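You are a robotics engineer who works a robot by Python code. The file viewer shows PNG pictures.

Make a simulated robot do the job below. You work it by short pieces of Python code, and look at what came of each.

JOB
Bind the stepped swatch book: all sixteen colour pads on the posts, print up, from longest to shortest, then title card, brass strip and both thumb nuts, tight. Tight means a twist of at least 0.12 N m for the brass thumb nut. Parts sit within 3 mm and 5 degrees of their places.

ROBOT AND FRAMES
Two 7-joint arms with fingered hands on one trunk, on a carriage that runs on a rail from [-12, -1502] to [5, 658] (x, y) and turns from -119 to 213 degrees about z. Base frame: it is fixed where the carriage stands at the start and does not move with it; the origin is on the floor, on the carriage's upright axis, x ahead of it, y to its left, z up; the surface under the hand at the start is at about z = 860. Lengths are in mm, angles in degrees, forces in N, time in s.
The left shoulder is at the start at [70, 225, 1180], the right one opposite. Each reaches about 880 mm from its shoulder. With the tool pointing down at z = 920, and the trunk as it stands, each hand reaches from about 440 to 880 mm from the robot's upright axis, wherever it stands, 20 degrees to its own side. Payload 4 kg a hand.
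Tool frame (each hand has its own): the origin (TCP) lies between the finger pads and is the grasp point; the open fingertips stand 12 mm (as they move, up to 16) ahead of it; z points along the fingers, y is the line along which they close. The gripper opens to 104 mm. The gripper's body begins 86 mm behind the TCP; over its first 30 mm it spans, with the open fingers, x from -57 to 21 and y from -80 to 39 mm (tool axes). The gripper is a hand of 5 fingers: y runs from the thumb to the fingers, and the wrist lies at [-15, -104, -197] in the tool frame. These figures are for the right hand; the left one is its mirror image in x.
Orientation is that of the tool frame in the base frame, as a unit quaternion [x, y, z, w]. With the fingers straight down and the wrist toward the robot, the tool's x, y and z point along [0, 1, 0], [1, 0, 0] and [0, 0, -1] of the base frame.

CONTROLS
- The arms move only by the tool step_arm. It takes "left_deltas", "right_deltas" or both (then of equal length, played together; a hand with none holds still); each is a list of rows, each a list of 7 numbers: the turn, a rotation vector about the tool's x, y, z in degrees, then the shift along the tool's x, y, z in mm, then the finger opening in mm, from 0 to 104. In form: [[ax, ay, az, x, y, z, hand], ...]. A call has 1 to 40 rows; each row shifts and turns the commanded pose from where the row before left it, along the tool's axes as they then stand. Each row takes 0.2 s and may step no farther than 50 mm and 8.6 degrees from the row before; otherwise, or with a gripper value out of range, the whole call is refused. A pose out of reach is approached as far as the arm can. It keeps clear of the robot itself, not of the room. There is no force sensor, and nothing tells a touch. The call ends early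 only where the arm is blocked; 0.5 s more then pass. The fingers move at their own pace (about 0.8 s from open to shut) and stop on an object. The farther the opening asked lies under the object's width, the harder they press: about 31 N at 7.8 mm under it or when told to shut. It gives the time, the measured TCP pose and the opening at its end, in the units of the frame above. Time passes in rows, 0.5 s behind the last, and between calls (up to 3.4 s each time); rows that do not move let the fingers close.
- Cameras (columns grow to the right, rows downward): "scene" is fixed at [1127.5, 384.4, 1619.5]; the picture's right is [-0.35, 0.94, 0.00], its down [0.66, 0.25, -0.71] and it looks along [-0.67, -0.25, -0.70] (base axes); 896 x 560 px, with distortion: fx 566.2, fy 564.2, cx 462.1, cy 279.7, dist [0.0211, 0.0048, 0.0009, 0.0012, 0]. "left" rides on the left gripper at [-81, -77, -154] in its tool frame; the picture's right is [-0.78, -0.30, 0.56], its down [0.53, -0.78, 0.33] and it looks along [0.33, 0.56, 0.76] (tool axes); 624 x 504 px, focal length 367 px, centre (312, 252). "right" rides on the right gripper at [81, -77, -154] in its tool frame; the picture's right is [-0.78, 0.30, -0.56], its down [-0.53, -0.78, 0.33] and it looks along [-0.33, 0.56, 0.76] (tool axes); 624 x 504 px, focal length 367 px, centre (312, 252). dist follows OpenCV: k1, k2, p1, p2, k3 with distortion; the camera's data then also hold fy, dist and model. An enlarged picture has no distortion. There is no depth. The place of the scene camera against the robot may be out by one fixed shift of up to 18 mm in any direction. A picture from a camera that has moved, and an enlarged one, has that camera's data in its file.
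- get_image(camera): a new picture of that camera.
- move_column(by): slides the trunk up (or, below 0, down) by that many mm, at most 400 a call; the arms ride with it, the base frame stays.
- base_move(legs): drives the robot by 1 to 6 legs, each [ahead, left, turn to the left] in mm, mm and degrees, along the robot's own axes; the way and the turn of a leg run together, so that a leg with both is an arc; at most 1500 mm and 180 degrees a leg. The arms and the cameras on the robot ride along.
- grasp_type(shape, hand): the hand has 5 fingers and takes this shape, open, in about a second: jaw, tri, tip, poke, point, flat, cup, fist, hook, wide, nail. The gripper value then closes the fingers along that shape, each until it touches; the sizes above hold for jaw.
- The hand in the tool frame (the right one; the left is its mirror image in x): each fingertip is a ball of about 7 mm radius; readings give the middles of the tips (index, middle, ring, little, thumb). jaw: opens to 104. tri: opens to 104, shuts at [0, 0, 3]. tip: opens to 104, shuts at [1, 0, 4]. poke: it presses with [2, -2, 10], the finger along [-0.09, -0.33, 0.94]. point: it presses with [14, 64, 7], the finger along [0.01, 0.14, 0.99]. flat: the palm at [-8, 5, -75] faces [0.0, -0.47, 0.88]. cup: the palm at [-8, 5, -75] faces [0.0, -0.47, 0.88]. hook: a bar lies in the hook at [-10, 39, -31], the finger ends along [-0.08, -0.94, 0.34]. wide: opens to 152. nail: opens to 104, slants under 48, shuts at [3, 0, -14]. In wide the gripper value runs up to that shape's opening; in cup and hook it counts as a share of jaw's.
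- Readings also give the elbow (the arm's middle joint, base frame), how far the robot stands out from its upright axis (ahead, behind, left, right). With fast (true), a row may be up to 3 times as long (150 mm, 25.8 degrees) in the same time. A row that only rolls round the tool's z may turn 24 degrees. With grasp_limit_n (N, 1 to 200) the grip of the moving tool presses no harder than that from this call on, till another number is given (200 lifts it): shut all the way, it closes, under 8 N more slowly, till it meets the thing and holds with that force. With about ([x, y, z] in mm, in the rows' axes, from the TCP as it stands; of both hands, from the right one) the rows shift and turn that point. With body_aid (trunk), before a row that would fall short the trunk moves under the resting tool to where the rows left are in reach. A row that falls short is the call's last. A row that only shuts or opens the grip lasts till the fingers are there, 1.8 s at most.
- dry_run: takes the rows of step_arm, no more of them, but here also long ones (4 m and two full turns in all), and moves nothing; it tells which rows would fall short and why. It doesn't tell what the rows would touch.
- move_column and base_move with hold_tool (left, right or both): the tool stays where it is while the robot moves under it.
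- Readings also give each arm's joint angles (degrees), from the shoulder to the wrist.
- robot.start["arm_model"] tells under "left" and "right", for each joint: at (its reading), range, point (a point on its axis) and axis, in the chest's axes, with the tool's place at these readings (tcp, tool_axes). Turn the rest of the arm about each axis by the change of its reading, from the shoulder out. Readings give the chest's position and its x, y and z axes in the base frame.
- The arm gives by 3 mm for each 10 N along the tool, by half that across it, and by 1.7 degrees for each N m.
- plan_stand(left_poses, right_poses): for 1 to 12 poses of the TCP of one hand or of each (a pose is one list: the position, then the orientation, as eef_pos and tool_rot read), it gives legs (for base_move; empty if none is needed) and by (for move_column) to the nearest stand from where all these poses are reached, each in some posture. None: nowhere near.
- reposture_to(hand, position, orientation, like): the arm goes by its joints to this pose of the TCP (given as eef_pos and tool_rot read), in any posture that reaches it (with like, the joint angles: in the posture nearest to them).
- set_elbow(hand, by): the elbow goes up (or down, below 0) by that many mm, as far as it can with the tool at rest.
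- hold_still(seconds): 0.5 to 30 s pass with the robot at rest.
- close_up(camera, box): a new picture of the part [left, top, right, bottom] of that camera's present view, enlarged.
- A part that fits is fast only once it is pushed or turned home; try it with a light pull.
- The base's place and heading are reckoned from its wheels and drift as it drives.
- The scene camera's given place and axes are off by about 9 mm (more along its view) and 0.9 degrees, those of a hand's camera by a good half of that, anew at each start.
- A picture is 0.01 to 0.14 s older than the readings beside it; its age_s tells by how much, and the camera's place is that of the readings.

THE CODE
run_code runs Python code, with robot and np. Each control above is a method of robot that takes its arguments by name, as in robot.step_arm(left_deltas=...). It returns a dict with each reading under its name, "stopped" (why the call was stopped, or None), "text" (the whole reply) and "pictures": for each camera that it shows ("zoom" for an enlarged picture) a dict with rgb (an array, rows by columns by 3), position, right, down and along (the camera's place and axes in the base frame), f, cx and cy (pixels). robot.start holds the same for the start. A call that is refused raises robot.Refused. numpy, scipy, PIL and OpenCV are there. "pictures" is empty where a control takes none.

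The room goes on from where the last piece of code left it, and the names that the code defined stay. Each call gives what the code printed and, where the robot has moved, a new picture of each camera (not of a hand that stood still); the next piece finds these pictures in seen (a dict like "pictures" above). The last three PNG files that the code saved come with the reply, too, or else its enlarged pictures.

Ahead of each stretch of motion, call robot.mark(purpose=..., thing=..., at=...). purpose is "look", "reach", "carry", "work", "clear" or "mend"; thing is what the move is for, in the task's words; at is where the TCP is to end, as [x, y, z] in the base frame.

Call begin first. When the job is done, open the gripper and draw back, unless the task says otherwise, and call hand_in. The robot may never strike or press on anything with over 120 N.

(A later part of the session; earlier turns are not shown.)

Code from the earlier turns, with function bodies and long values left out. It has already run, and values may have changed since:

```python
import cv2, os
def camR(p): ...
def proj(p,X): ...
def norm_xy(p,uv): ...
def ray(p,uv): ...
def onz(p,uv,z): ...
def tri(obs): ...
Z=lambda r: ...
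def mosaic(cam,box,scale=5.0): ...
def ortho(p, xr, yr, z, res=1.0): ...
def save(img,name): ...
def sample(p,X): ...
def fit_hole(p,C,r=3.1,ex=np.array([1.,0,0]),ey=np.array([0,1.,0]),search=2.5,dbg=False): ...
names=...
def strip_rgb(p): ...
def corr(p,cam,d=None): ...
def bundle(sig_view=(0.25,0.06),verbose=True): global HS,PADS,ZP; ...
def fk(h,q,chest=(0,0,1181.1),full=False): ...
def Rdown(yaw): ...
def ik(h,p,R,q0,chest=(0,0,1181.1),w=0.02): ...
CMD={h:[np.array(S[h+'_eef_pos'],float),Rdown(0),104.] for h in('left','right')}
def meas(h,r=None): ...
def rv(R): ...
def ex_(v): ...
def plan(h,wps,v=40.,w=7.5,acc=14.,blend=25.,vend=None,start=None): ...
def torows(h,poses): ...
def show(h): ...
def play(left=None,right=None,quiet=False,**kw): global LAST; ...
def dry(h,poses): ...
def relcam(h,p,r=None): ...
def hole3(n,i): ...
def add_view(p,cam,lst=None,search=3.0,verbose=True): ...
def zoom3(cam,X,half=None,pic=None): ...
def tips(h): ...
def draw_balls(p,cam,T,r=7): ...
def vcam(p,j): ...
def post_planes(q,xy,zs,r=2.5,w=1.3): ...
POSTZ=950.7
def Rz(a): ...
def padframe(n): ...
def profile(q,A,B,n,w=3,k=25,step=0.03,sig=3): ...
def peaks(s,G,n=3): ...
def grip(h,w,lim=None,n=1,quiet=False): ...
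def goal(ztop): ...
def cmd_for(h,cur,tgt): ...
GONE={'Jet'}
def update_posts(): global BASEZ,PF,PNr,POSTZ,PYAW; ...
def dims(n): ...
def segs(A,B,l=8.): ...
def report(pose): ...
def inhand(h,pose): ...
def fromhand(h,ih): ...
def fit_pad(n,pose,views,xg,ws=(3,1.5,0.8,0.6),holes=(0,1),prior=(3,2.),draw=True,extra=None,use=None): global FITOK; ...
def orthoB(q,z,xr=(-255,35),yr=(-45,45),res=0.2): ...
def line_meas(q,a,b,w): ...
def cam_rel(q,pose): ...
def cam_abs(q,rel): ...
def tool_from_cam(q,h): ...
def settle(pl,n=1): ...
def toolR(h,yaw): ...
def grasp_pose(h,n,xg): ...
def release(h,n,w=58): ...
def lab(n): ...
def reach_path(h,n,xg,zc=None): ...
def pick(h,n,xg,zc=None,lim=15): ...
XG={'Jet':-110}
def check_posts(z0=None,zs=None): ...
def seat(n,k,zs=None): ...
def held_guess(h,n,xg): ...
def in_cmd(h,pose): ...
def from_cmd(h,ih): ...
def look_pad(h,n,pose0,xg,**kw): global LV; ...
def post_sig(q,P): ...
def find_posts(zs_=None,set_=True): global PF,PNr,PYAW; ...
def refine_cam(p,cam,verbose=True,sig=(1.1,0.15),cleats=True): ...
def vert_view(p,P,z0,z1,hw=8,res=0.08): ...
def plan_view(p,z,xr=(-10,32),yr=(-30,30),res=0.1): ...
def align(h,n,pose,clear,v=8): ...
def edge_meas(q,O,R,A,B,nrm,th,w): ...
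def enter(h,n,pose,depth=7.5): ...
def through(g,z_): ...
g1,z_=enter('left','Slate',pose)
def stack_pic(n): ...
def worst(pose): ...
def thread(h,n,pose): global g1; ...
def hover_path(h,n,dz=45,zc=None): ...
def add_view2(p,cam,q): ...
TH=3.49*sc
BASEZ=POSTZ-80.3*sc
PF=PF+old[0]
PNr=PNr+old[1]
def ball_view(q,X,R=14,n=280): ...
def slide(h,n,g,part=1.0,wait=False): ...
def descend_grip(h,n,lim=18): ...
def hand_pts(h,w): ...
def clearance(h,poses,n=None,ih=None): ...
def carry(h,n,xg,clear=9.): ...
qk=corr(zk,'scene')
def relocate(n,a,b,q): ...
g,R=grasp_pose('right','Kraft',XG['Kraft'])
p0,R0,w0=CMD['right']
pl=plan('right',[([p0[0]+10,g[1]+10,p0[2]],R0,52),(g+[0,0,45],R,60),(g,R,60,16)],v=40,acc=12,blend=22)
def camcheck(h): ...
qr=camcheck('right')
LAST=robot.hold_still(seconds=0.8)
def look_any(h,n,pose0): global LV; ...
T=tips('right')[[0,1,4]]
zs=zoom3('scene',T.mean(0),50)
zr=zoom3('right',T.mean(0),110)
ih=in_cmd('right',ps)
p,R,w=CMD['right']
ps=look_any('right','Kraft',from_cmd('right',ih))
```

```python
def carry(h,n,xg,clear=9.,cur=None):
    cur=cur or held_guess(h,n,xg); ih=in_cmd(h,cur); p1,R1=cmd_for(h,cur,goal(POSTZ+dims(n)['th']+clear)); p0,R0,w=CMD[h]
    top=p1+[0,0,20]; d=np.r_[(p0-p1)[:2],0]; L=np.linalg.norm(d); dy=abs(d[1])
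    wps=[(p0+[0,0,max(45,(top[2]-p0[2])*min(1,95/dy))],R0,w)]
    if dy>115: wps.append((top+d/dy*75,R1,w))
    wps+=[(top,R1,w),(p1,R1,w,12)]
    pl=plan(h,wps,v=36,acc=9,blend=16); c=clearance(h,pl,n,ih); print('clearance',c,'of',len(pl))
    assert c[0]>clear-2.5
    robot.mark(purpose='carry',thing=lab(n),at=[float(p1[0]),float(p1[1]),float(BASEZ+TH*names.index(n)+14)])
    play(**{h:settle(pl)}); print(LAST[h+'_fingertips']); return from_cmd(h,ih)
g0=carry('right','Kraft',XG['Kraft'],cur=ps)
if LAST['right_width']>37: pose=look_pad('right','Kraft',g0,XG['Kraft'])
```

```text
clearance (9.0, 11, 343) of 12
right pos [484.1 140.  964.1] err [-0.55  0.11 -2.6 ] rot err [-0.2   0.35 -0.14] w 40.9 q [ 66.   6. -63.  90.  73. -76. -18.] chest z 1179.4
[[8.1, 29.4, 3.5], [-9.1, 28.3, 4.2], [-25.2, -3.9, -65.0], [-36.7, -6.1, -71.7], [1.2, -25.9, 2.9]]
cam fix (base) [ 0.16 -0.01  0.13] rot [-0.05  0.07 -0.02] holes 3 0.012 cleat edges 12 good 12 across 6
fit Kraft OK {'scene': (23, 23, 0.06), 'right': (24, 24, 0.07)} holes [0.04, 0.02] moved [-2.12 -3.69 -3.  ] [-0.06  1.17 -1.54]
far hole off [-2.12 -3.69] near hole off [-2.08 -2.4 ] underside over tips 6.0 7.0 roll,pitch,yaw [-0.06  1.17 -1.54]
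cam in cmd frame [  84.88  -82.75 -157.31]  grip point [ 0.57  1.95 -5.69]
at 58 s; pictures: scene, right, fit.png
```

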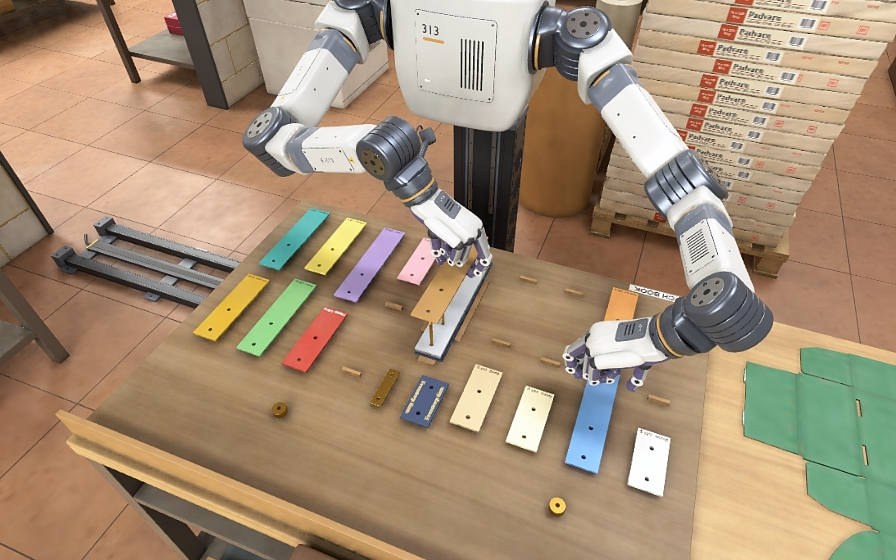

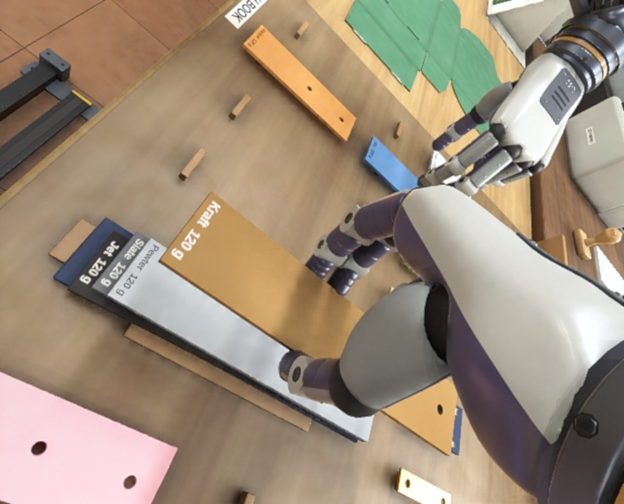

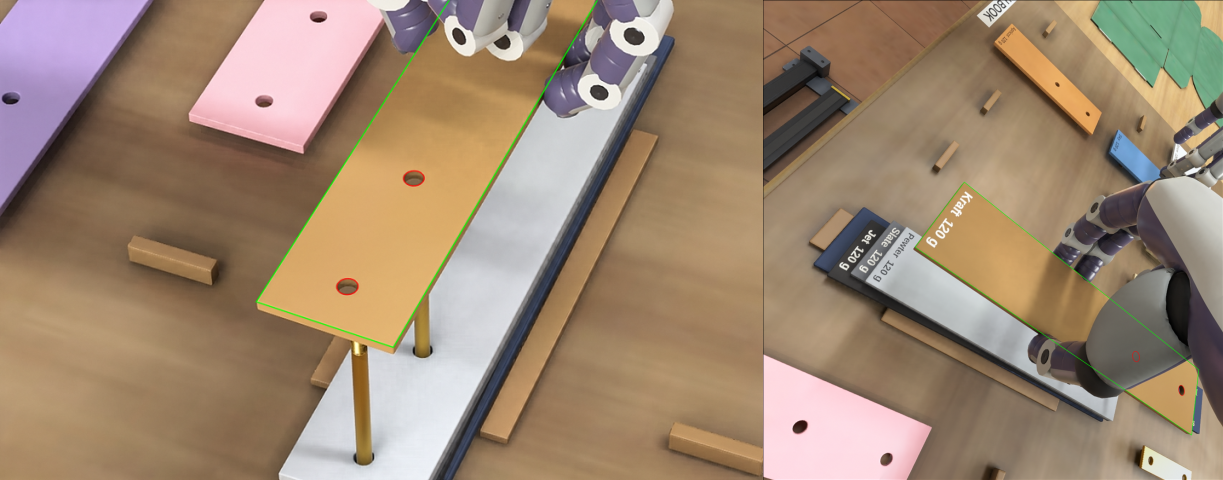

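```python
thread('right','Kraft',pose); print(LAST['right_fingertips'])
```

```text
right pos [486.2 140.5 957.9] err [-0.45 -0.08 -2.73] rot err [-0.28  0.03 -0.18] w 40.5 q [ 66.   6. -64.  90.  72. -76. -20.] chest z 1179.4
cam fix (base) [ 1.66  0.1  -0.24] rot [-0.02  0.01  0.  ] holes 3 0.007 cleat edges 12 good 12 across 6
fit Kraft OK {'scene': (22, 22, 0.04), 'right': (23, 23, 0.06)} holes [0.04, 0.05] moved [ 0.67  0.4  -0.34] [ 0.46 -0.04  0.39]
far hole off [0.67 0.4 ] near hole off [0.66 0.07] underside over tips 1.9 1.8 roll,pitch,yaw [ 0.46 -0.04  0.39]
cam in cmd frame [  85.21  -82.89 -156.98]  grip point [ 1.29  1.63 -6.08]
right pos [486.3 140.9 948.6] err [ 0.32 -0.08 -2.75] rot err [ 0.18 -0.01  0.21] w 40.5 q [ 65.   6. -64.  90.  72. -75. -21.] chest z 1179.4
[array([216., 169., 107.], dtype=float32), array([101.,  74.,  27.], dtype=float32)]
[[8.1, 29.4, 3.5], [-9.1, 28.3, 4.2], [-25.2, -3.9, -65.0], [-36.7, -6.1, -71.7], [1.2, -25.9, 2.9]]
at 61 s; pictures: scene, right, fit.png, holes.png
```

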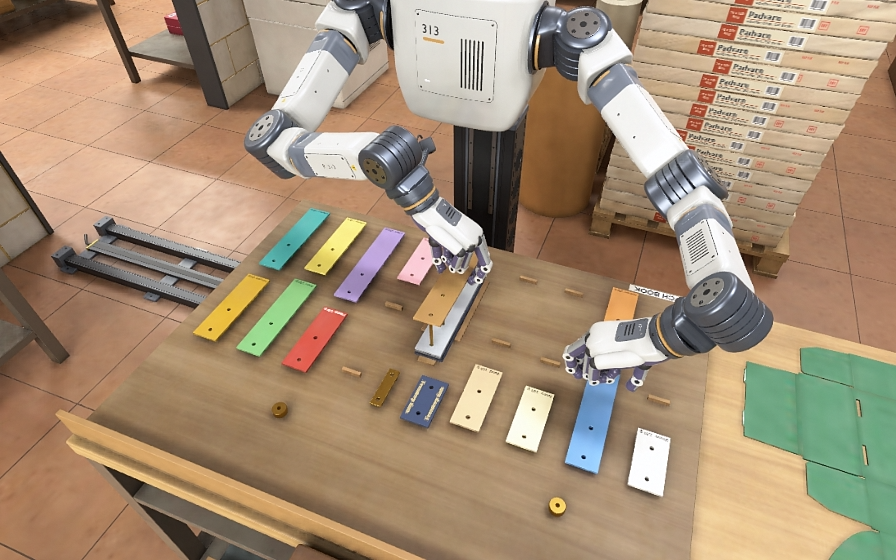

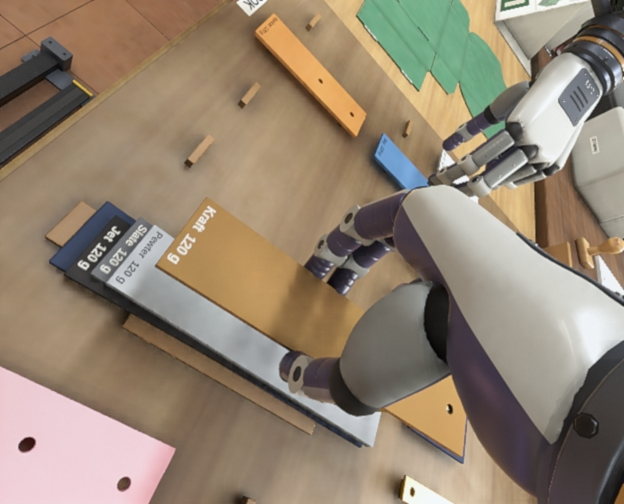

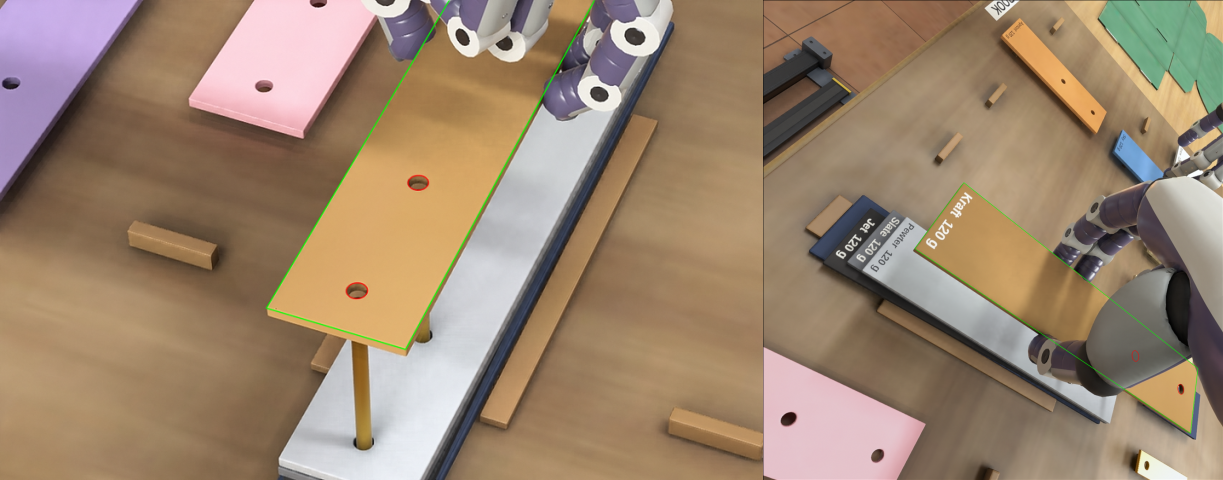

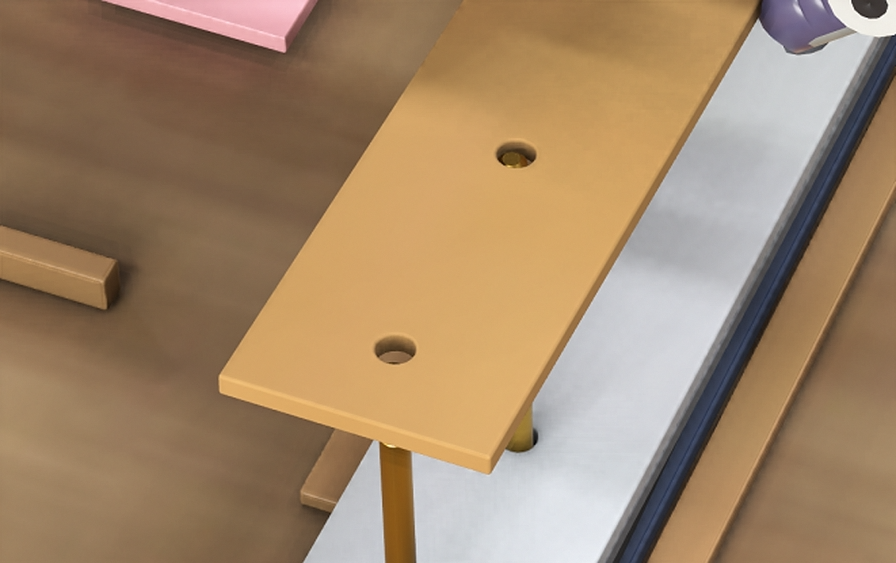

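```python
G=g1[0]+g1[1]@np.array([XG['Kraft'],0,0]); R2=ex_([0,-7,0])@g1[1]
pose=look_pad('right','Kraft',(G-R2@np.array([XG['Kraft'],0,0]),R2),XG['Kraft'])
z_=zoom3('scene',[*PNr,POSTZ],24); q=corr(z_,'scene'); im=z_['rgb'].copy(); t=np.linspace(0,2*np.pi,40)
cv2.polylines(im,[np.int32(proj(q,np.c_[PNr[0]+1.45*np.cos(t),PNr[1]+1.45*np.sin(t),POSTZ+0*t])*16)],True,(0,255,0),1,cv2.LINE_AA,4); save(im,'holes.png')
qq=corr(zoom3('scene',[*(PF+PNr)/2,900],50),'scene')
for P,zs in((PF,np.arange(890,925,4.)),(PNr,np.arange(886,896,2.))): print([round(float(n@(X-np.r_[P,X[2]])),2) for n,X,w in post_planes(qq,P,zs)])
```

```text
cam fix (base) [ 0.89 -0.3   0.91] rot [-0.04  0.02 -0.01] holes 2 0.013 cleat edges 12 good 12 across 6
fit Kraft OK {'scene': (24, 24, 0.04), 'right': (24, 20, 0.08)} holes [0.03, 0.04] moved [ 0.54  0.85 -4.73] [0.17 2.81 0.08]
far hole off [-0.29  0.85] near hole off [-0.16  0.8 ] underside over tips 1.3 -2.2 roll,pitch,yaw [ 0.17 -4.19  0.07]
cam in cmd frame [  84.78  -83.86 -156.92]  grip point [ 1.43  2.3  -5.39]
[0.18, 0.17, 0.17, 0.2, 0.2, 0.2, 0.2, 0.2, 0.24]
[0.42, 0.57, 0.47, 0.59, 0.21]
at 61 s; pictures: fit.png, holes.png
```

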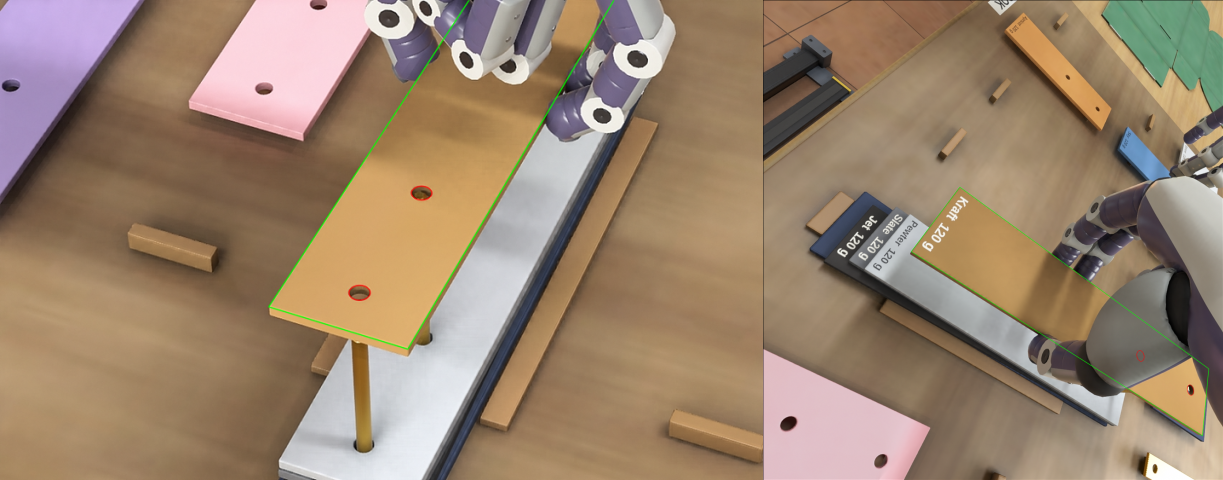

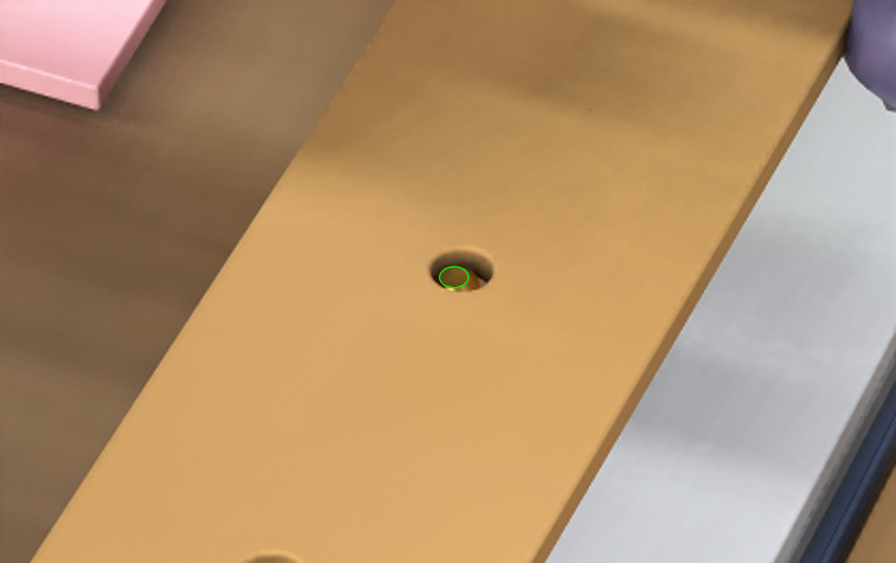

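```python
ih=in_cmd('right',pose); p,R,w=CMD['right']
robot.mark(purpose='carry',thing=lab('Kraft'),at=[486.,140.,895.])
play(right=settle([(p+[0.1,-1.0,-0.3],R,w)],2)); 
pose=look_pad('right','Kraft',from_cmd('right',ih),XG['Kraft']); save(zoom3('scene',[*(PF+PNr)/2,POSTZ],45)['rgb'],'holes.png')
```

```text
right pos [486.2 140.4 949.1] err [ 0.12  0.42 -1.95] rot err [ 0.18 -0.01  0.21] w 39.6 q [ 65.   6. -64.  90.  72. -75. -21.] chest z 1179.4
cam fix (base) [ 1.25 -0.58 -0.84] rot [-0.02  0.03 -0.05] holes 3 0.01 cleat edges 12 good 12 across 6
fit Kraft OK {'scene': (22, 22, 0.04), 'right': (24, 24, 0.07)} holes [0.11, 0.06] moved [ 0.88  0.99 -5.82] [-0.23  2.58  0.31]
far hole off [0.69 0.84] near hole off [0.71 0.52] underside over tips -4.8 -6.2 roll,pitch,yaw [-0.05 -1.6   0.39]
cam in cmd frame [  84.17  -84.06 -156.31]  grip point [ 1.98  2.66 -6.22]
at 61 s; pictures: scene, fit.png, holes.png
```

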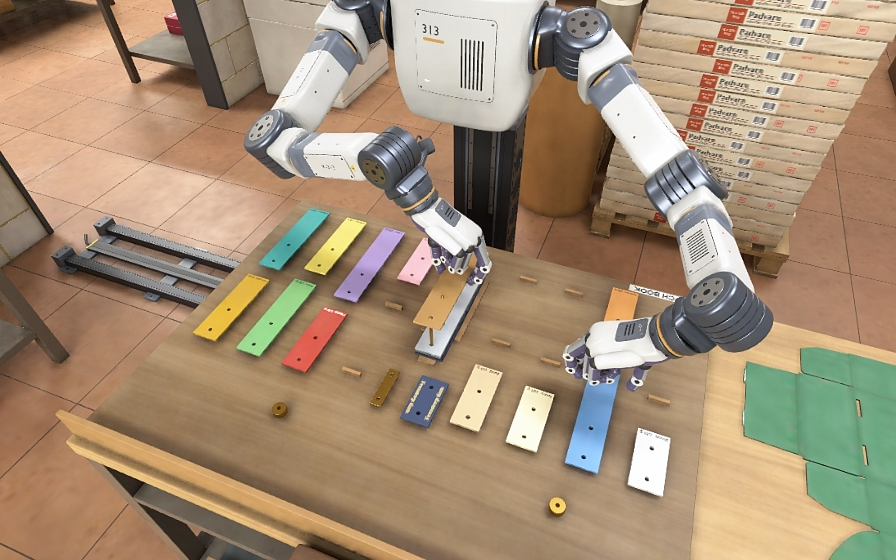

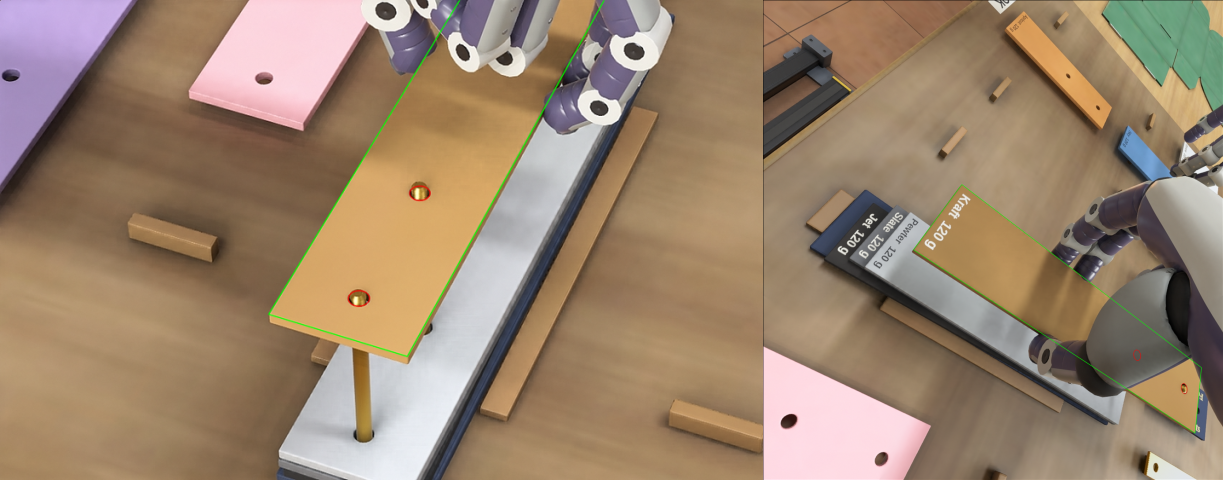

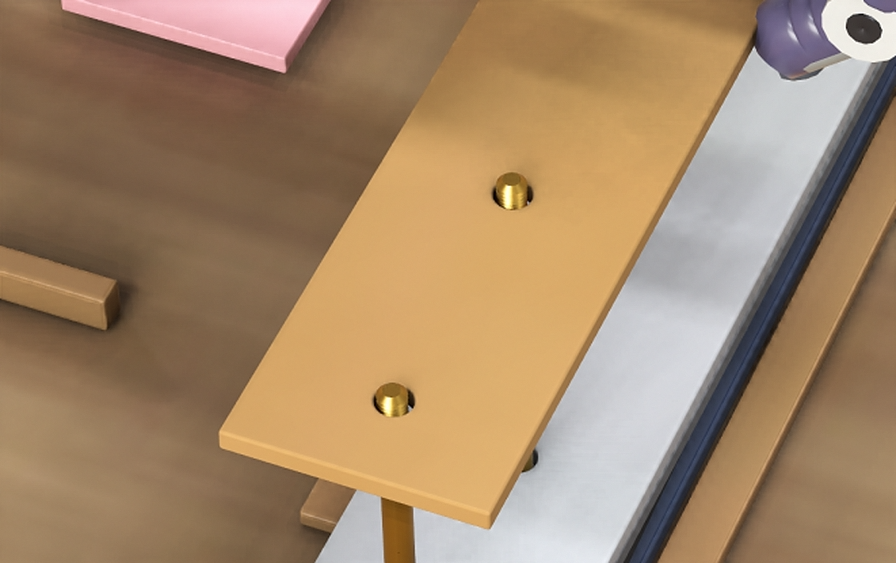

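```python
ih=in_cmd('right',pose); p,R,w=CMD['right']; zt=BASEZ+TH*3+15.0
p1=np.array([p[0]-0.5,p[1]-0.5,zt])
robot.mark(purpose='carry',thing=lab('Kraft'),at=list(map(float,p1)))
play(right=plan('right',[(p+[-0.5,-0.5,-8],R,w),(p1,R,w)],v=13,acc=5,blend=3)); print(LAST['right_fingertips'])
zz=zoom3('scene',[520,143,900],85); zr=zoom3('right',CMD['right'][0],200)
```

```text
right pos [486.7 139.5 893.7] err [ 1.12  0.02 -2.57] rot err [-0.04 -0.13  0.09] w 39.6 q [ 60.   7. -67.  88.  69. -70. -23.] chest z 1179.4
[[8.4, 28.7, 4.0], [-8.9, 28.5, 4.4], [-25.2, -3.9, -65.0], [-36.7, -6.1, -71.7], [0.1, -26.6, 2.3]]
at 63 s; pictures: scene, right, 480_zoom.png, 482_zoom.png
```

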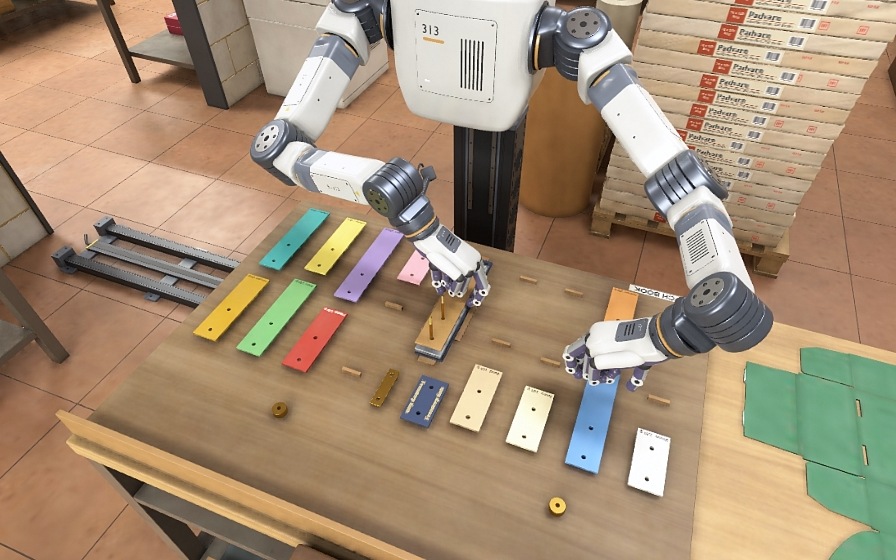

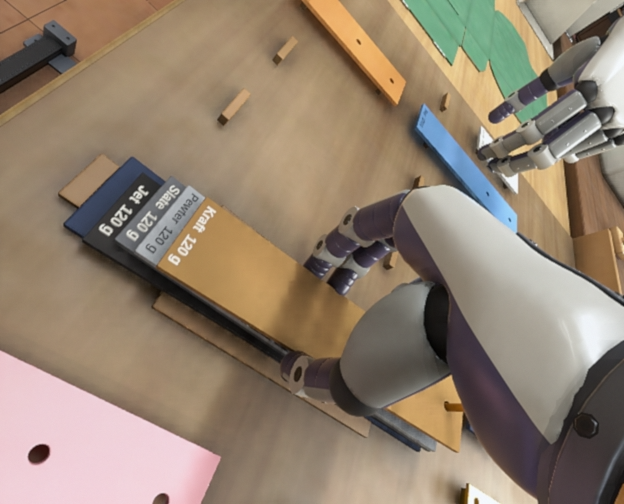

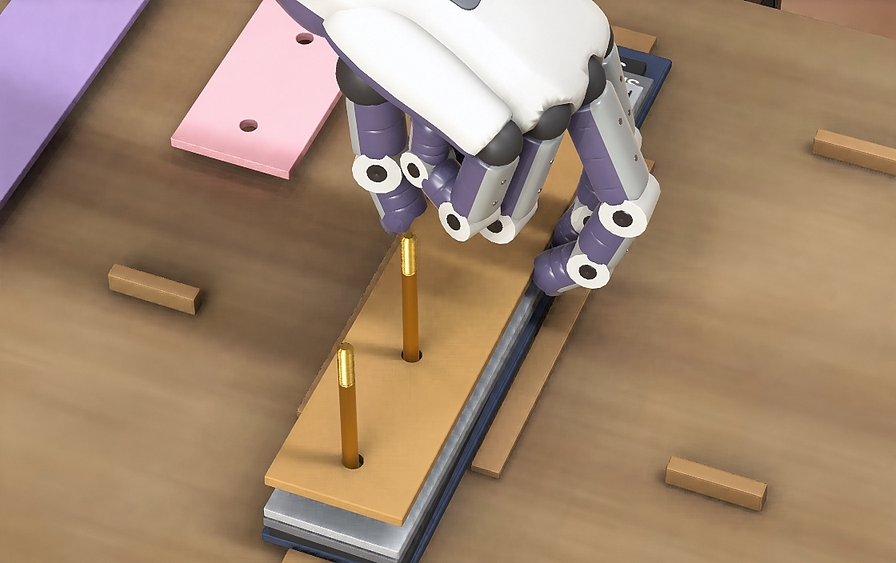

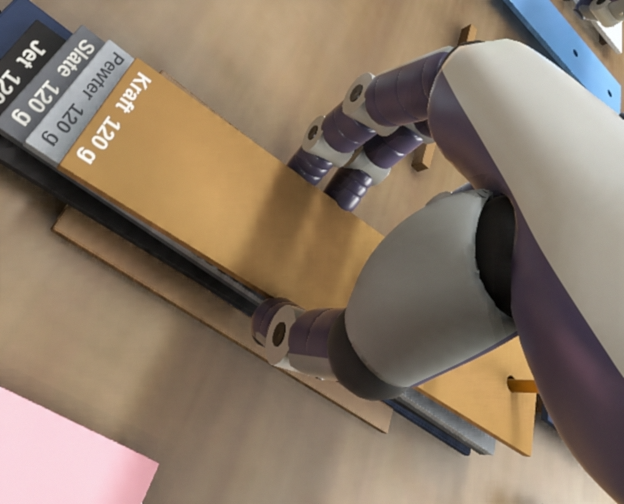

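```python
GOFF={'left':np.array([0.3,0.8,-0.8]),'right':np.array([-1.,0.,0.1])}
def pick(h,n,zc=None,lim=10,pl=None):
    if pl is None: pl,g=reach_path(h,n,XG[n],zc)
    g=pl[-1][0]; c=clearance(h,pl); print('clearance',c); assert c[0]>4
    robot.mark(purpose='reach',thing=lab(n),at=list(map(float,g)))
    r=play(**{h:pl})
    if r['stopped']: return False
    e=meas(h)[0]-g
    if np.abs(e).max()>4: print('off target',e); return False
    grip(h,34,lim,n=3); print(LAST[h+'_fingertips']); GONE.add(n); return 39<LAST[h+'_width']<45
release('right','Kraft')
XG['Lilac']=-109
ok=pick('right','Lilac'); stack_pic('Kraft')
if ok: ps=look_any('right','Lilac',padframe('Lilac'))
```

```text
clearance (15.1, 0, 11)
right pos [427.2 -42.4 881.3] err [-0.58 -0.88  0.51] rot err [ 0.11 -0.34 -0.09] w 60.4 q [ 49.  38. -59. 114.  78. -71. -26.] chest z 1179.6
right pos [426.5 -43.2 880.5] err [-1.28 -1.68 -0.29] rot err [-0.12 -0.34 -0.09] w 40.7 q [ 49.  38. -59. 114.  78. -71. -26.] chest z 1179.5
[[8.3, 23.7, 3.7], [-9.0, 23.8, 3.7], [-25.5, -7.8, -59.0], [-35.5, -7.8, -64.8], [-0.5, -32.5, 3.4]]
post shift [-0.63 -0.8 ] match 0.96; post shift [-0.57 -0.81] match 0.96; gap 47.88 yaw -0.4
seat Kraft right edge off at tail, head [[-1.3], [-0.3]]
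cam fix (base) [ 0.73 -1.71 -0.14] rot [-0.09 -0.3  -0.05] holes 1 0.033 cleat edges 8 good 8 across 5
fit Lilac OK {'scene': (25, 25, 0.02), 'right': (21, 21, 0.09)} holes [0.01, 0.02] moved [-0.03 -2.38 -0.44] [0.32 0.13 1.09]
cam in cmd frame [  86.82  -85.09 -158.52]  grip point [ 0.97 -4.44 -3.69] turn [0.32 0.13 0.72]
at 68 s; pictures: scene, right, stack.png, fit.png
```

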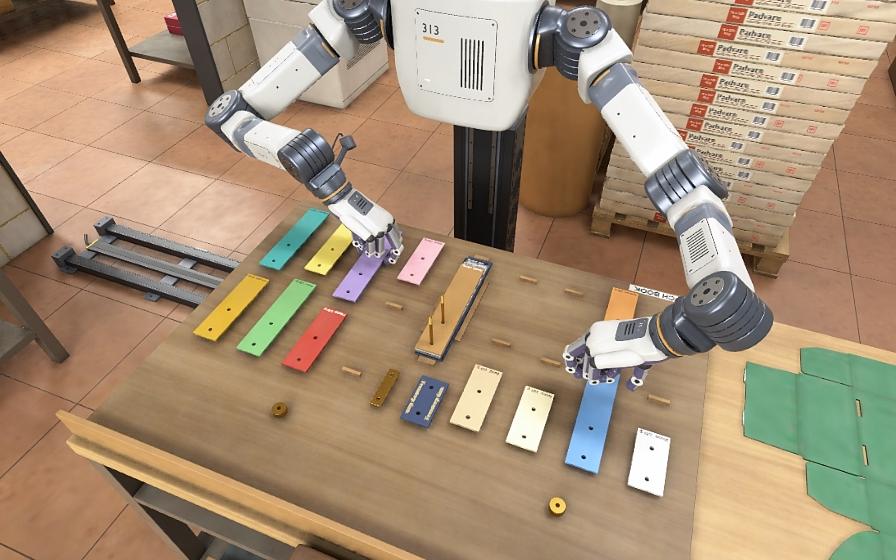

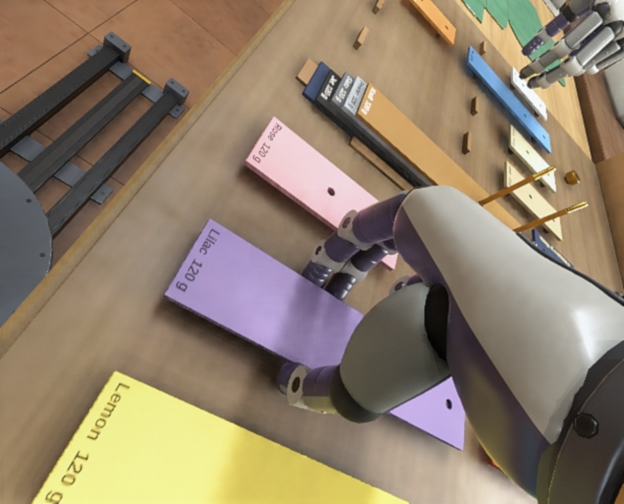

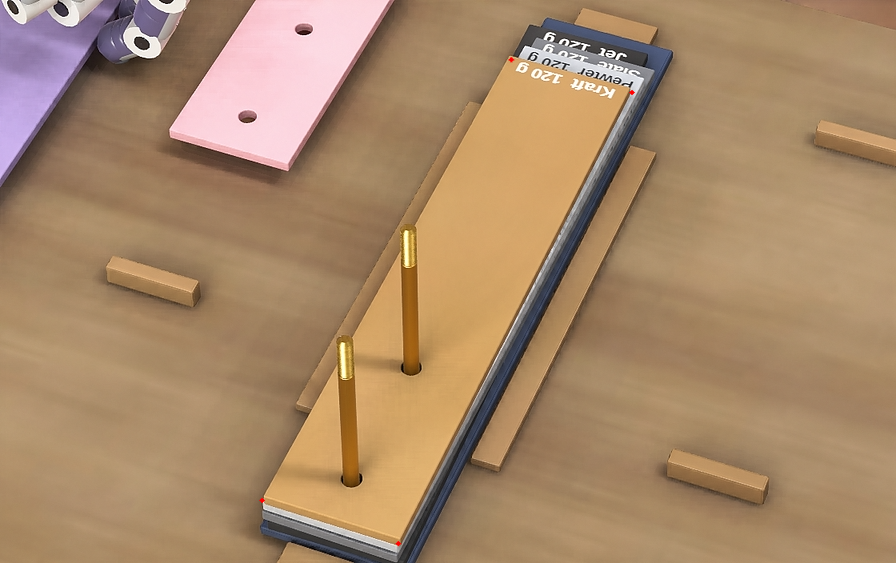

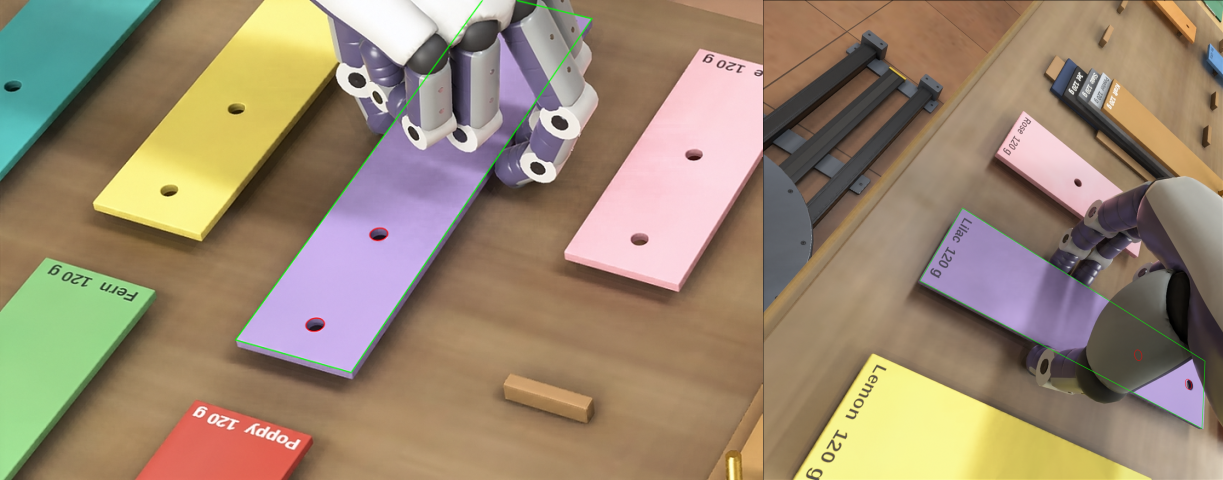

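```python
def lift_check(h,n,ps):
    ih=in_cmd(h,ps); p,R,w=CMD[h]
    robot.mark(purpose='carry',thing=lab(n),at=[488.,142.,float(BASEZ+TH*names.index(n)+14)])
    play(**{h:settle([(p+[0,0,d],R,w) for d in(2,6,11,14)],1)}); print(LAST[h+'_fingertips'])
    O,R=from_cmd(h,ih); G=O+R@np.array([XG[n],0,0]); R2=ex_([0,1.5,0])@R
    return look_any(h,n,(G-R2@np.array([XG[n],0,0]),R2))
ps=lift_check('right','Lilac',ps)
```

```text
right pos [428.  -42.4 895.5] err [ 0.22 -0.88  0.71] rot err [-0.   -0.23 -0.09] w 38.1 q [ 50.  38. -58. 115.  79. -72. -25.] chest z 1179.8
[[8.7, 23.8, 3.7], [-7.8, 23.8, 4.5], [-25.3, -5.0, -66.0], [-37.6, -5.7, -70.0], [0.0, -30.7, 2.7]]
cam fix (base) [ 0.3  -1.55 -1.83] rot [ 0.02 -0.24 -0.06] holes 1 0.036 cleat edges 8 good 8 across 5
fit Lilac OK {'scene': (25, 25, 0.03), 'right': (21, 18, 0.11)} holes [0.01, 0.01] moved [ 0.65  0.69 -3.95] [-0.03  0.79 -0.  ]
cam in cmd frame [  85.44  -84.64 -156.61]  grip point [ 1.61 -3.75 -6.13] turn [0.3  2.42 0.71]
at 69 s; pictures: scene, right, fit.png
```

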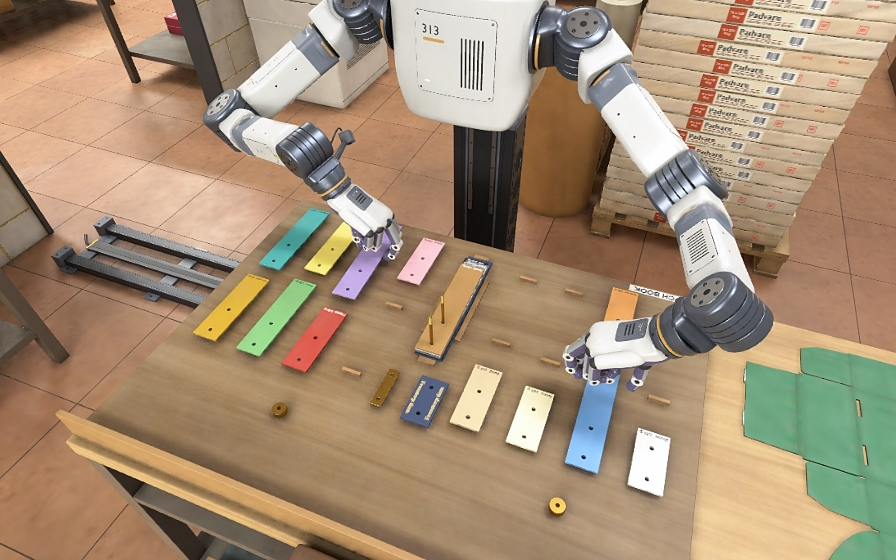

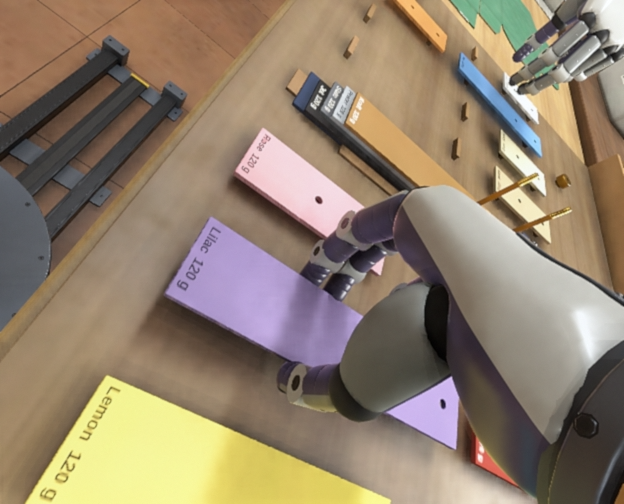

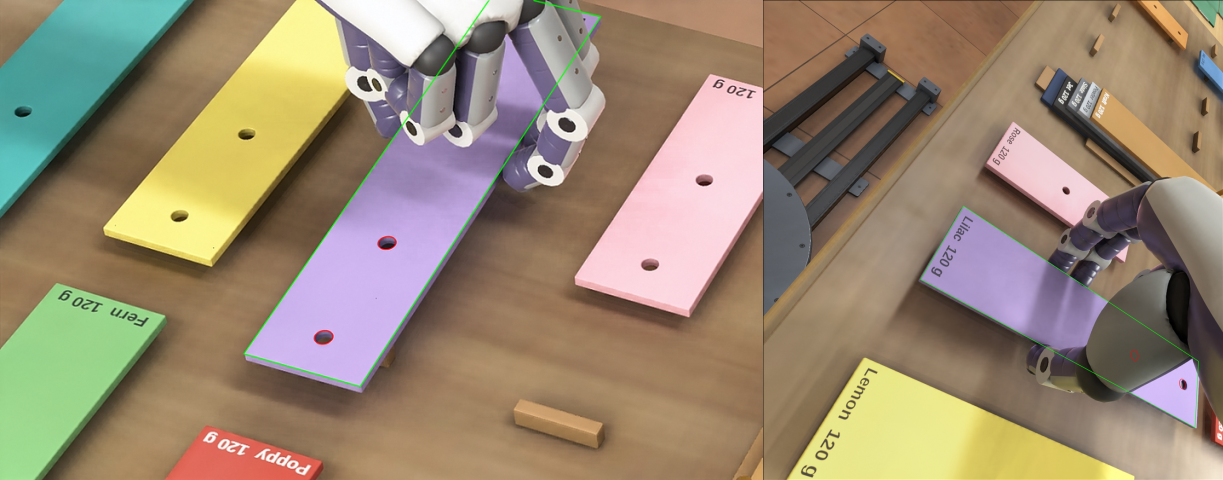

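```python
g0=carry('right','Lilac',XG['Lilac'],cur=ps)
if LAST['right_width']>35.5: pose=look_pad('right','Lilac',g0,XG['Lilac'])
```

```text
clearance (9.0, 11, 262) of 12
right pos [485.7 143.4 966.9] err [-1.84 -2.44 -0.9 ] rot err [-0.04 -0.1  -0.12] w 38.0 q [ 67.   6. -64.  89.  72. -76. -16.] chest z 1179.9
[[8.7, 23.8, 3.7], [-7.8, 23.8, 4.5], [-25.3, -5.0, -66.0], [-37.6, -5.7, -70.0], [0.0, -30.7, 2.7]]
cam fix (base) [ 1.59 -0.79 -0.93] rot [0.06 0.02 0.  ] holes 1 0.018 cleat edges 12 good 12 across 6
fit Lilac OK {'scene': (25, 25, 0.01), 'right': (21, 19, 0.04)} holes [0.02, 0.03] moved [-0.9  -0.05  0.01] [-0.07  0.75  0.08]
far hole off [-0.9  -0.05] near hole off [-0.9  -0.12] underside over tips 9.0 9.6 roll,pitch,yaw [-0.07  0.75  0.08]
cam in cmd frame [  85.5   -84.34 -157.91]  grip point [ 0.88 -4.02 -4.6 ]
at 72 s; pictures: scene, right, fit.png
```

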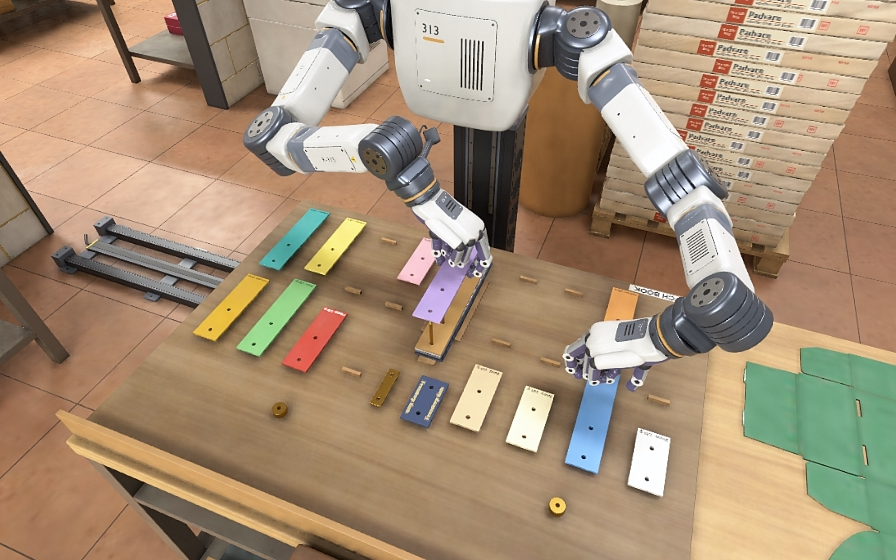

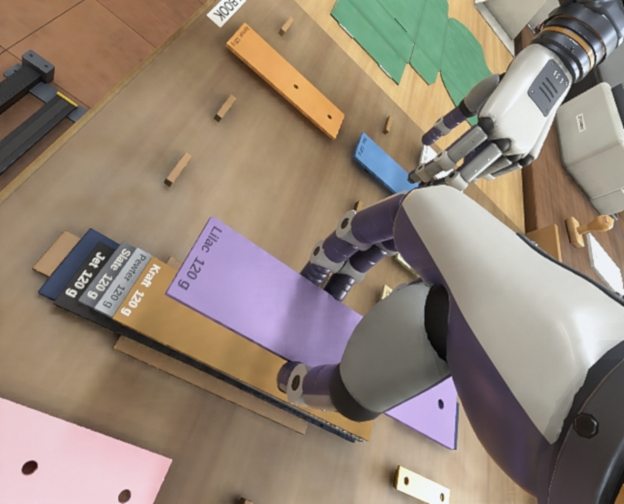

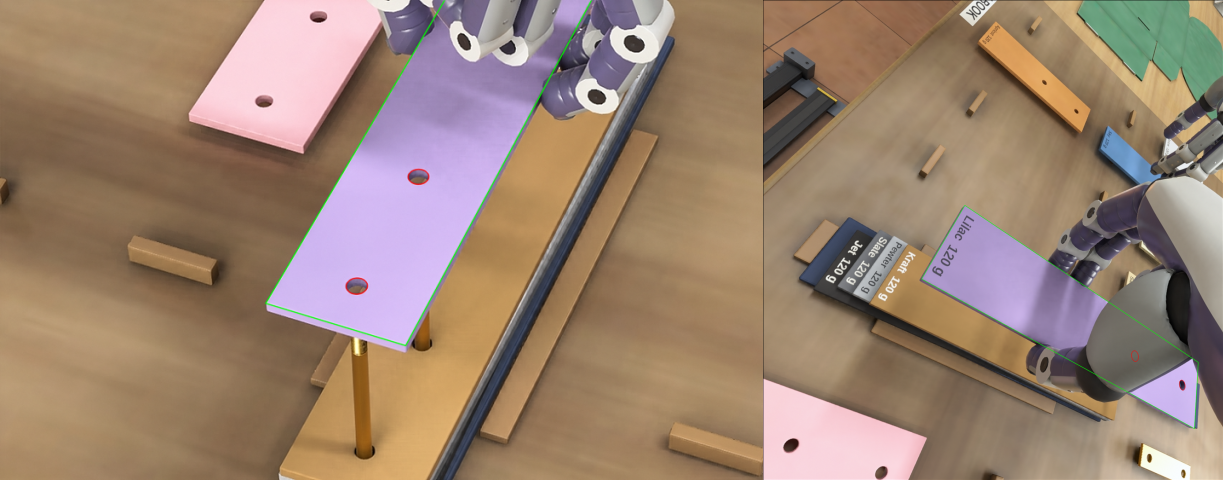

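```python
thread('right','Lilac',pose);
```

```text
right pos [486.5 146.  957.3] err [-1.9  -0.04 -2.26] rot err [ 0.12  0.31 -0.04] w 38.0 q [ 66.   6. -64.  89.  71. -75. -16.] chest z 1179.9
cam fix (base) [1.49 0.72 1.02] rot [-0.06 -0.   -0.01] holes 2 0.011 cleat edges 12 good 12 across 6
fit Lilac OK {'scene': (25, 25, 0.02), 'right': (21, 19, 0.03)} holes [0.03, 0.0] moved [ 0.25  0.92 -0.08] [0.1  0.35 0.11]
far hole off [0.25 0.92] near hole off [0.25 0.83] underside over tips 2.1 2.4 roll,pitch,yaw [0.1  0.35 0.11]
cam in cmd frame [  84.44  -84.05 -158.74]  grip point [ 1.17 -3.31 -4.01]
right pos [488.9 145.4 949.4] err [0.75 0.06 0.14] rot err [-0.03  0.08  0.18] w 38.0 q [ 65.   6. -65.  90.  70. -74. -16.] chest z 1179.9
[array([133.,  96.,  40.], dtype=float32), array([119.,  88.,  35.], dtype=float32)]
at 74 s; pictures: scene, right, fit.png, holes.png
```

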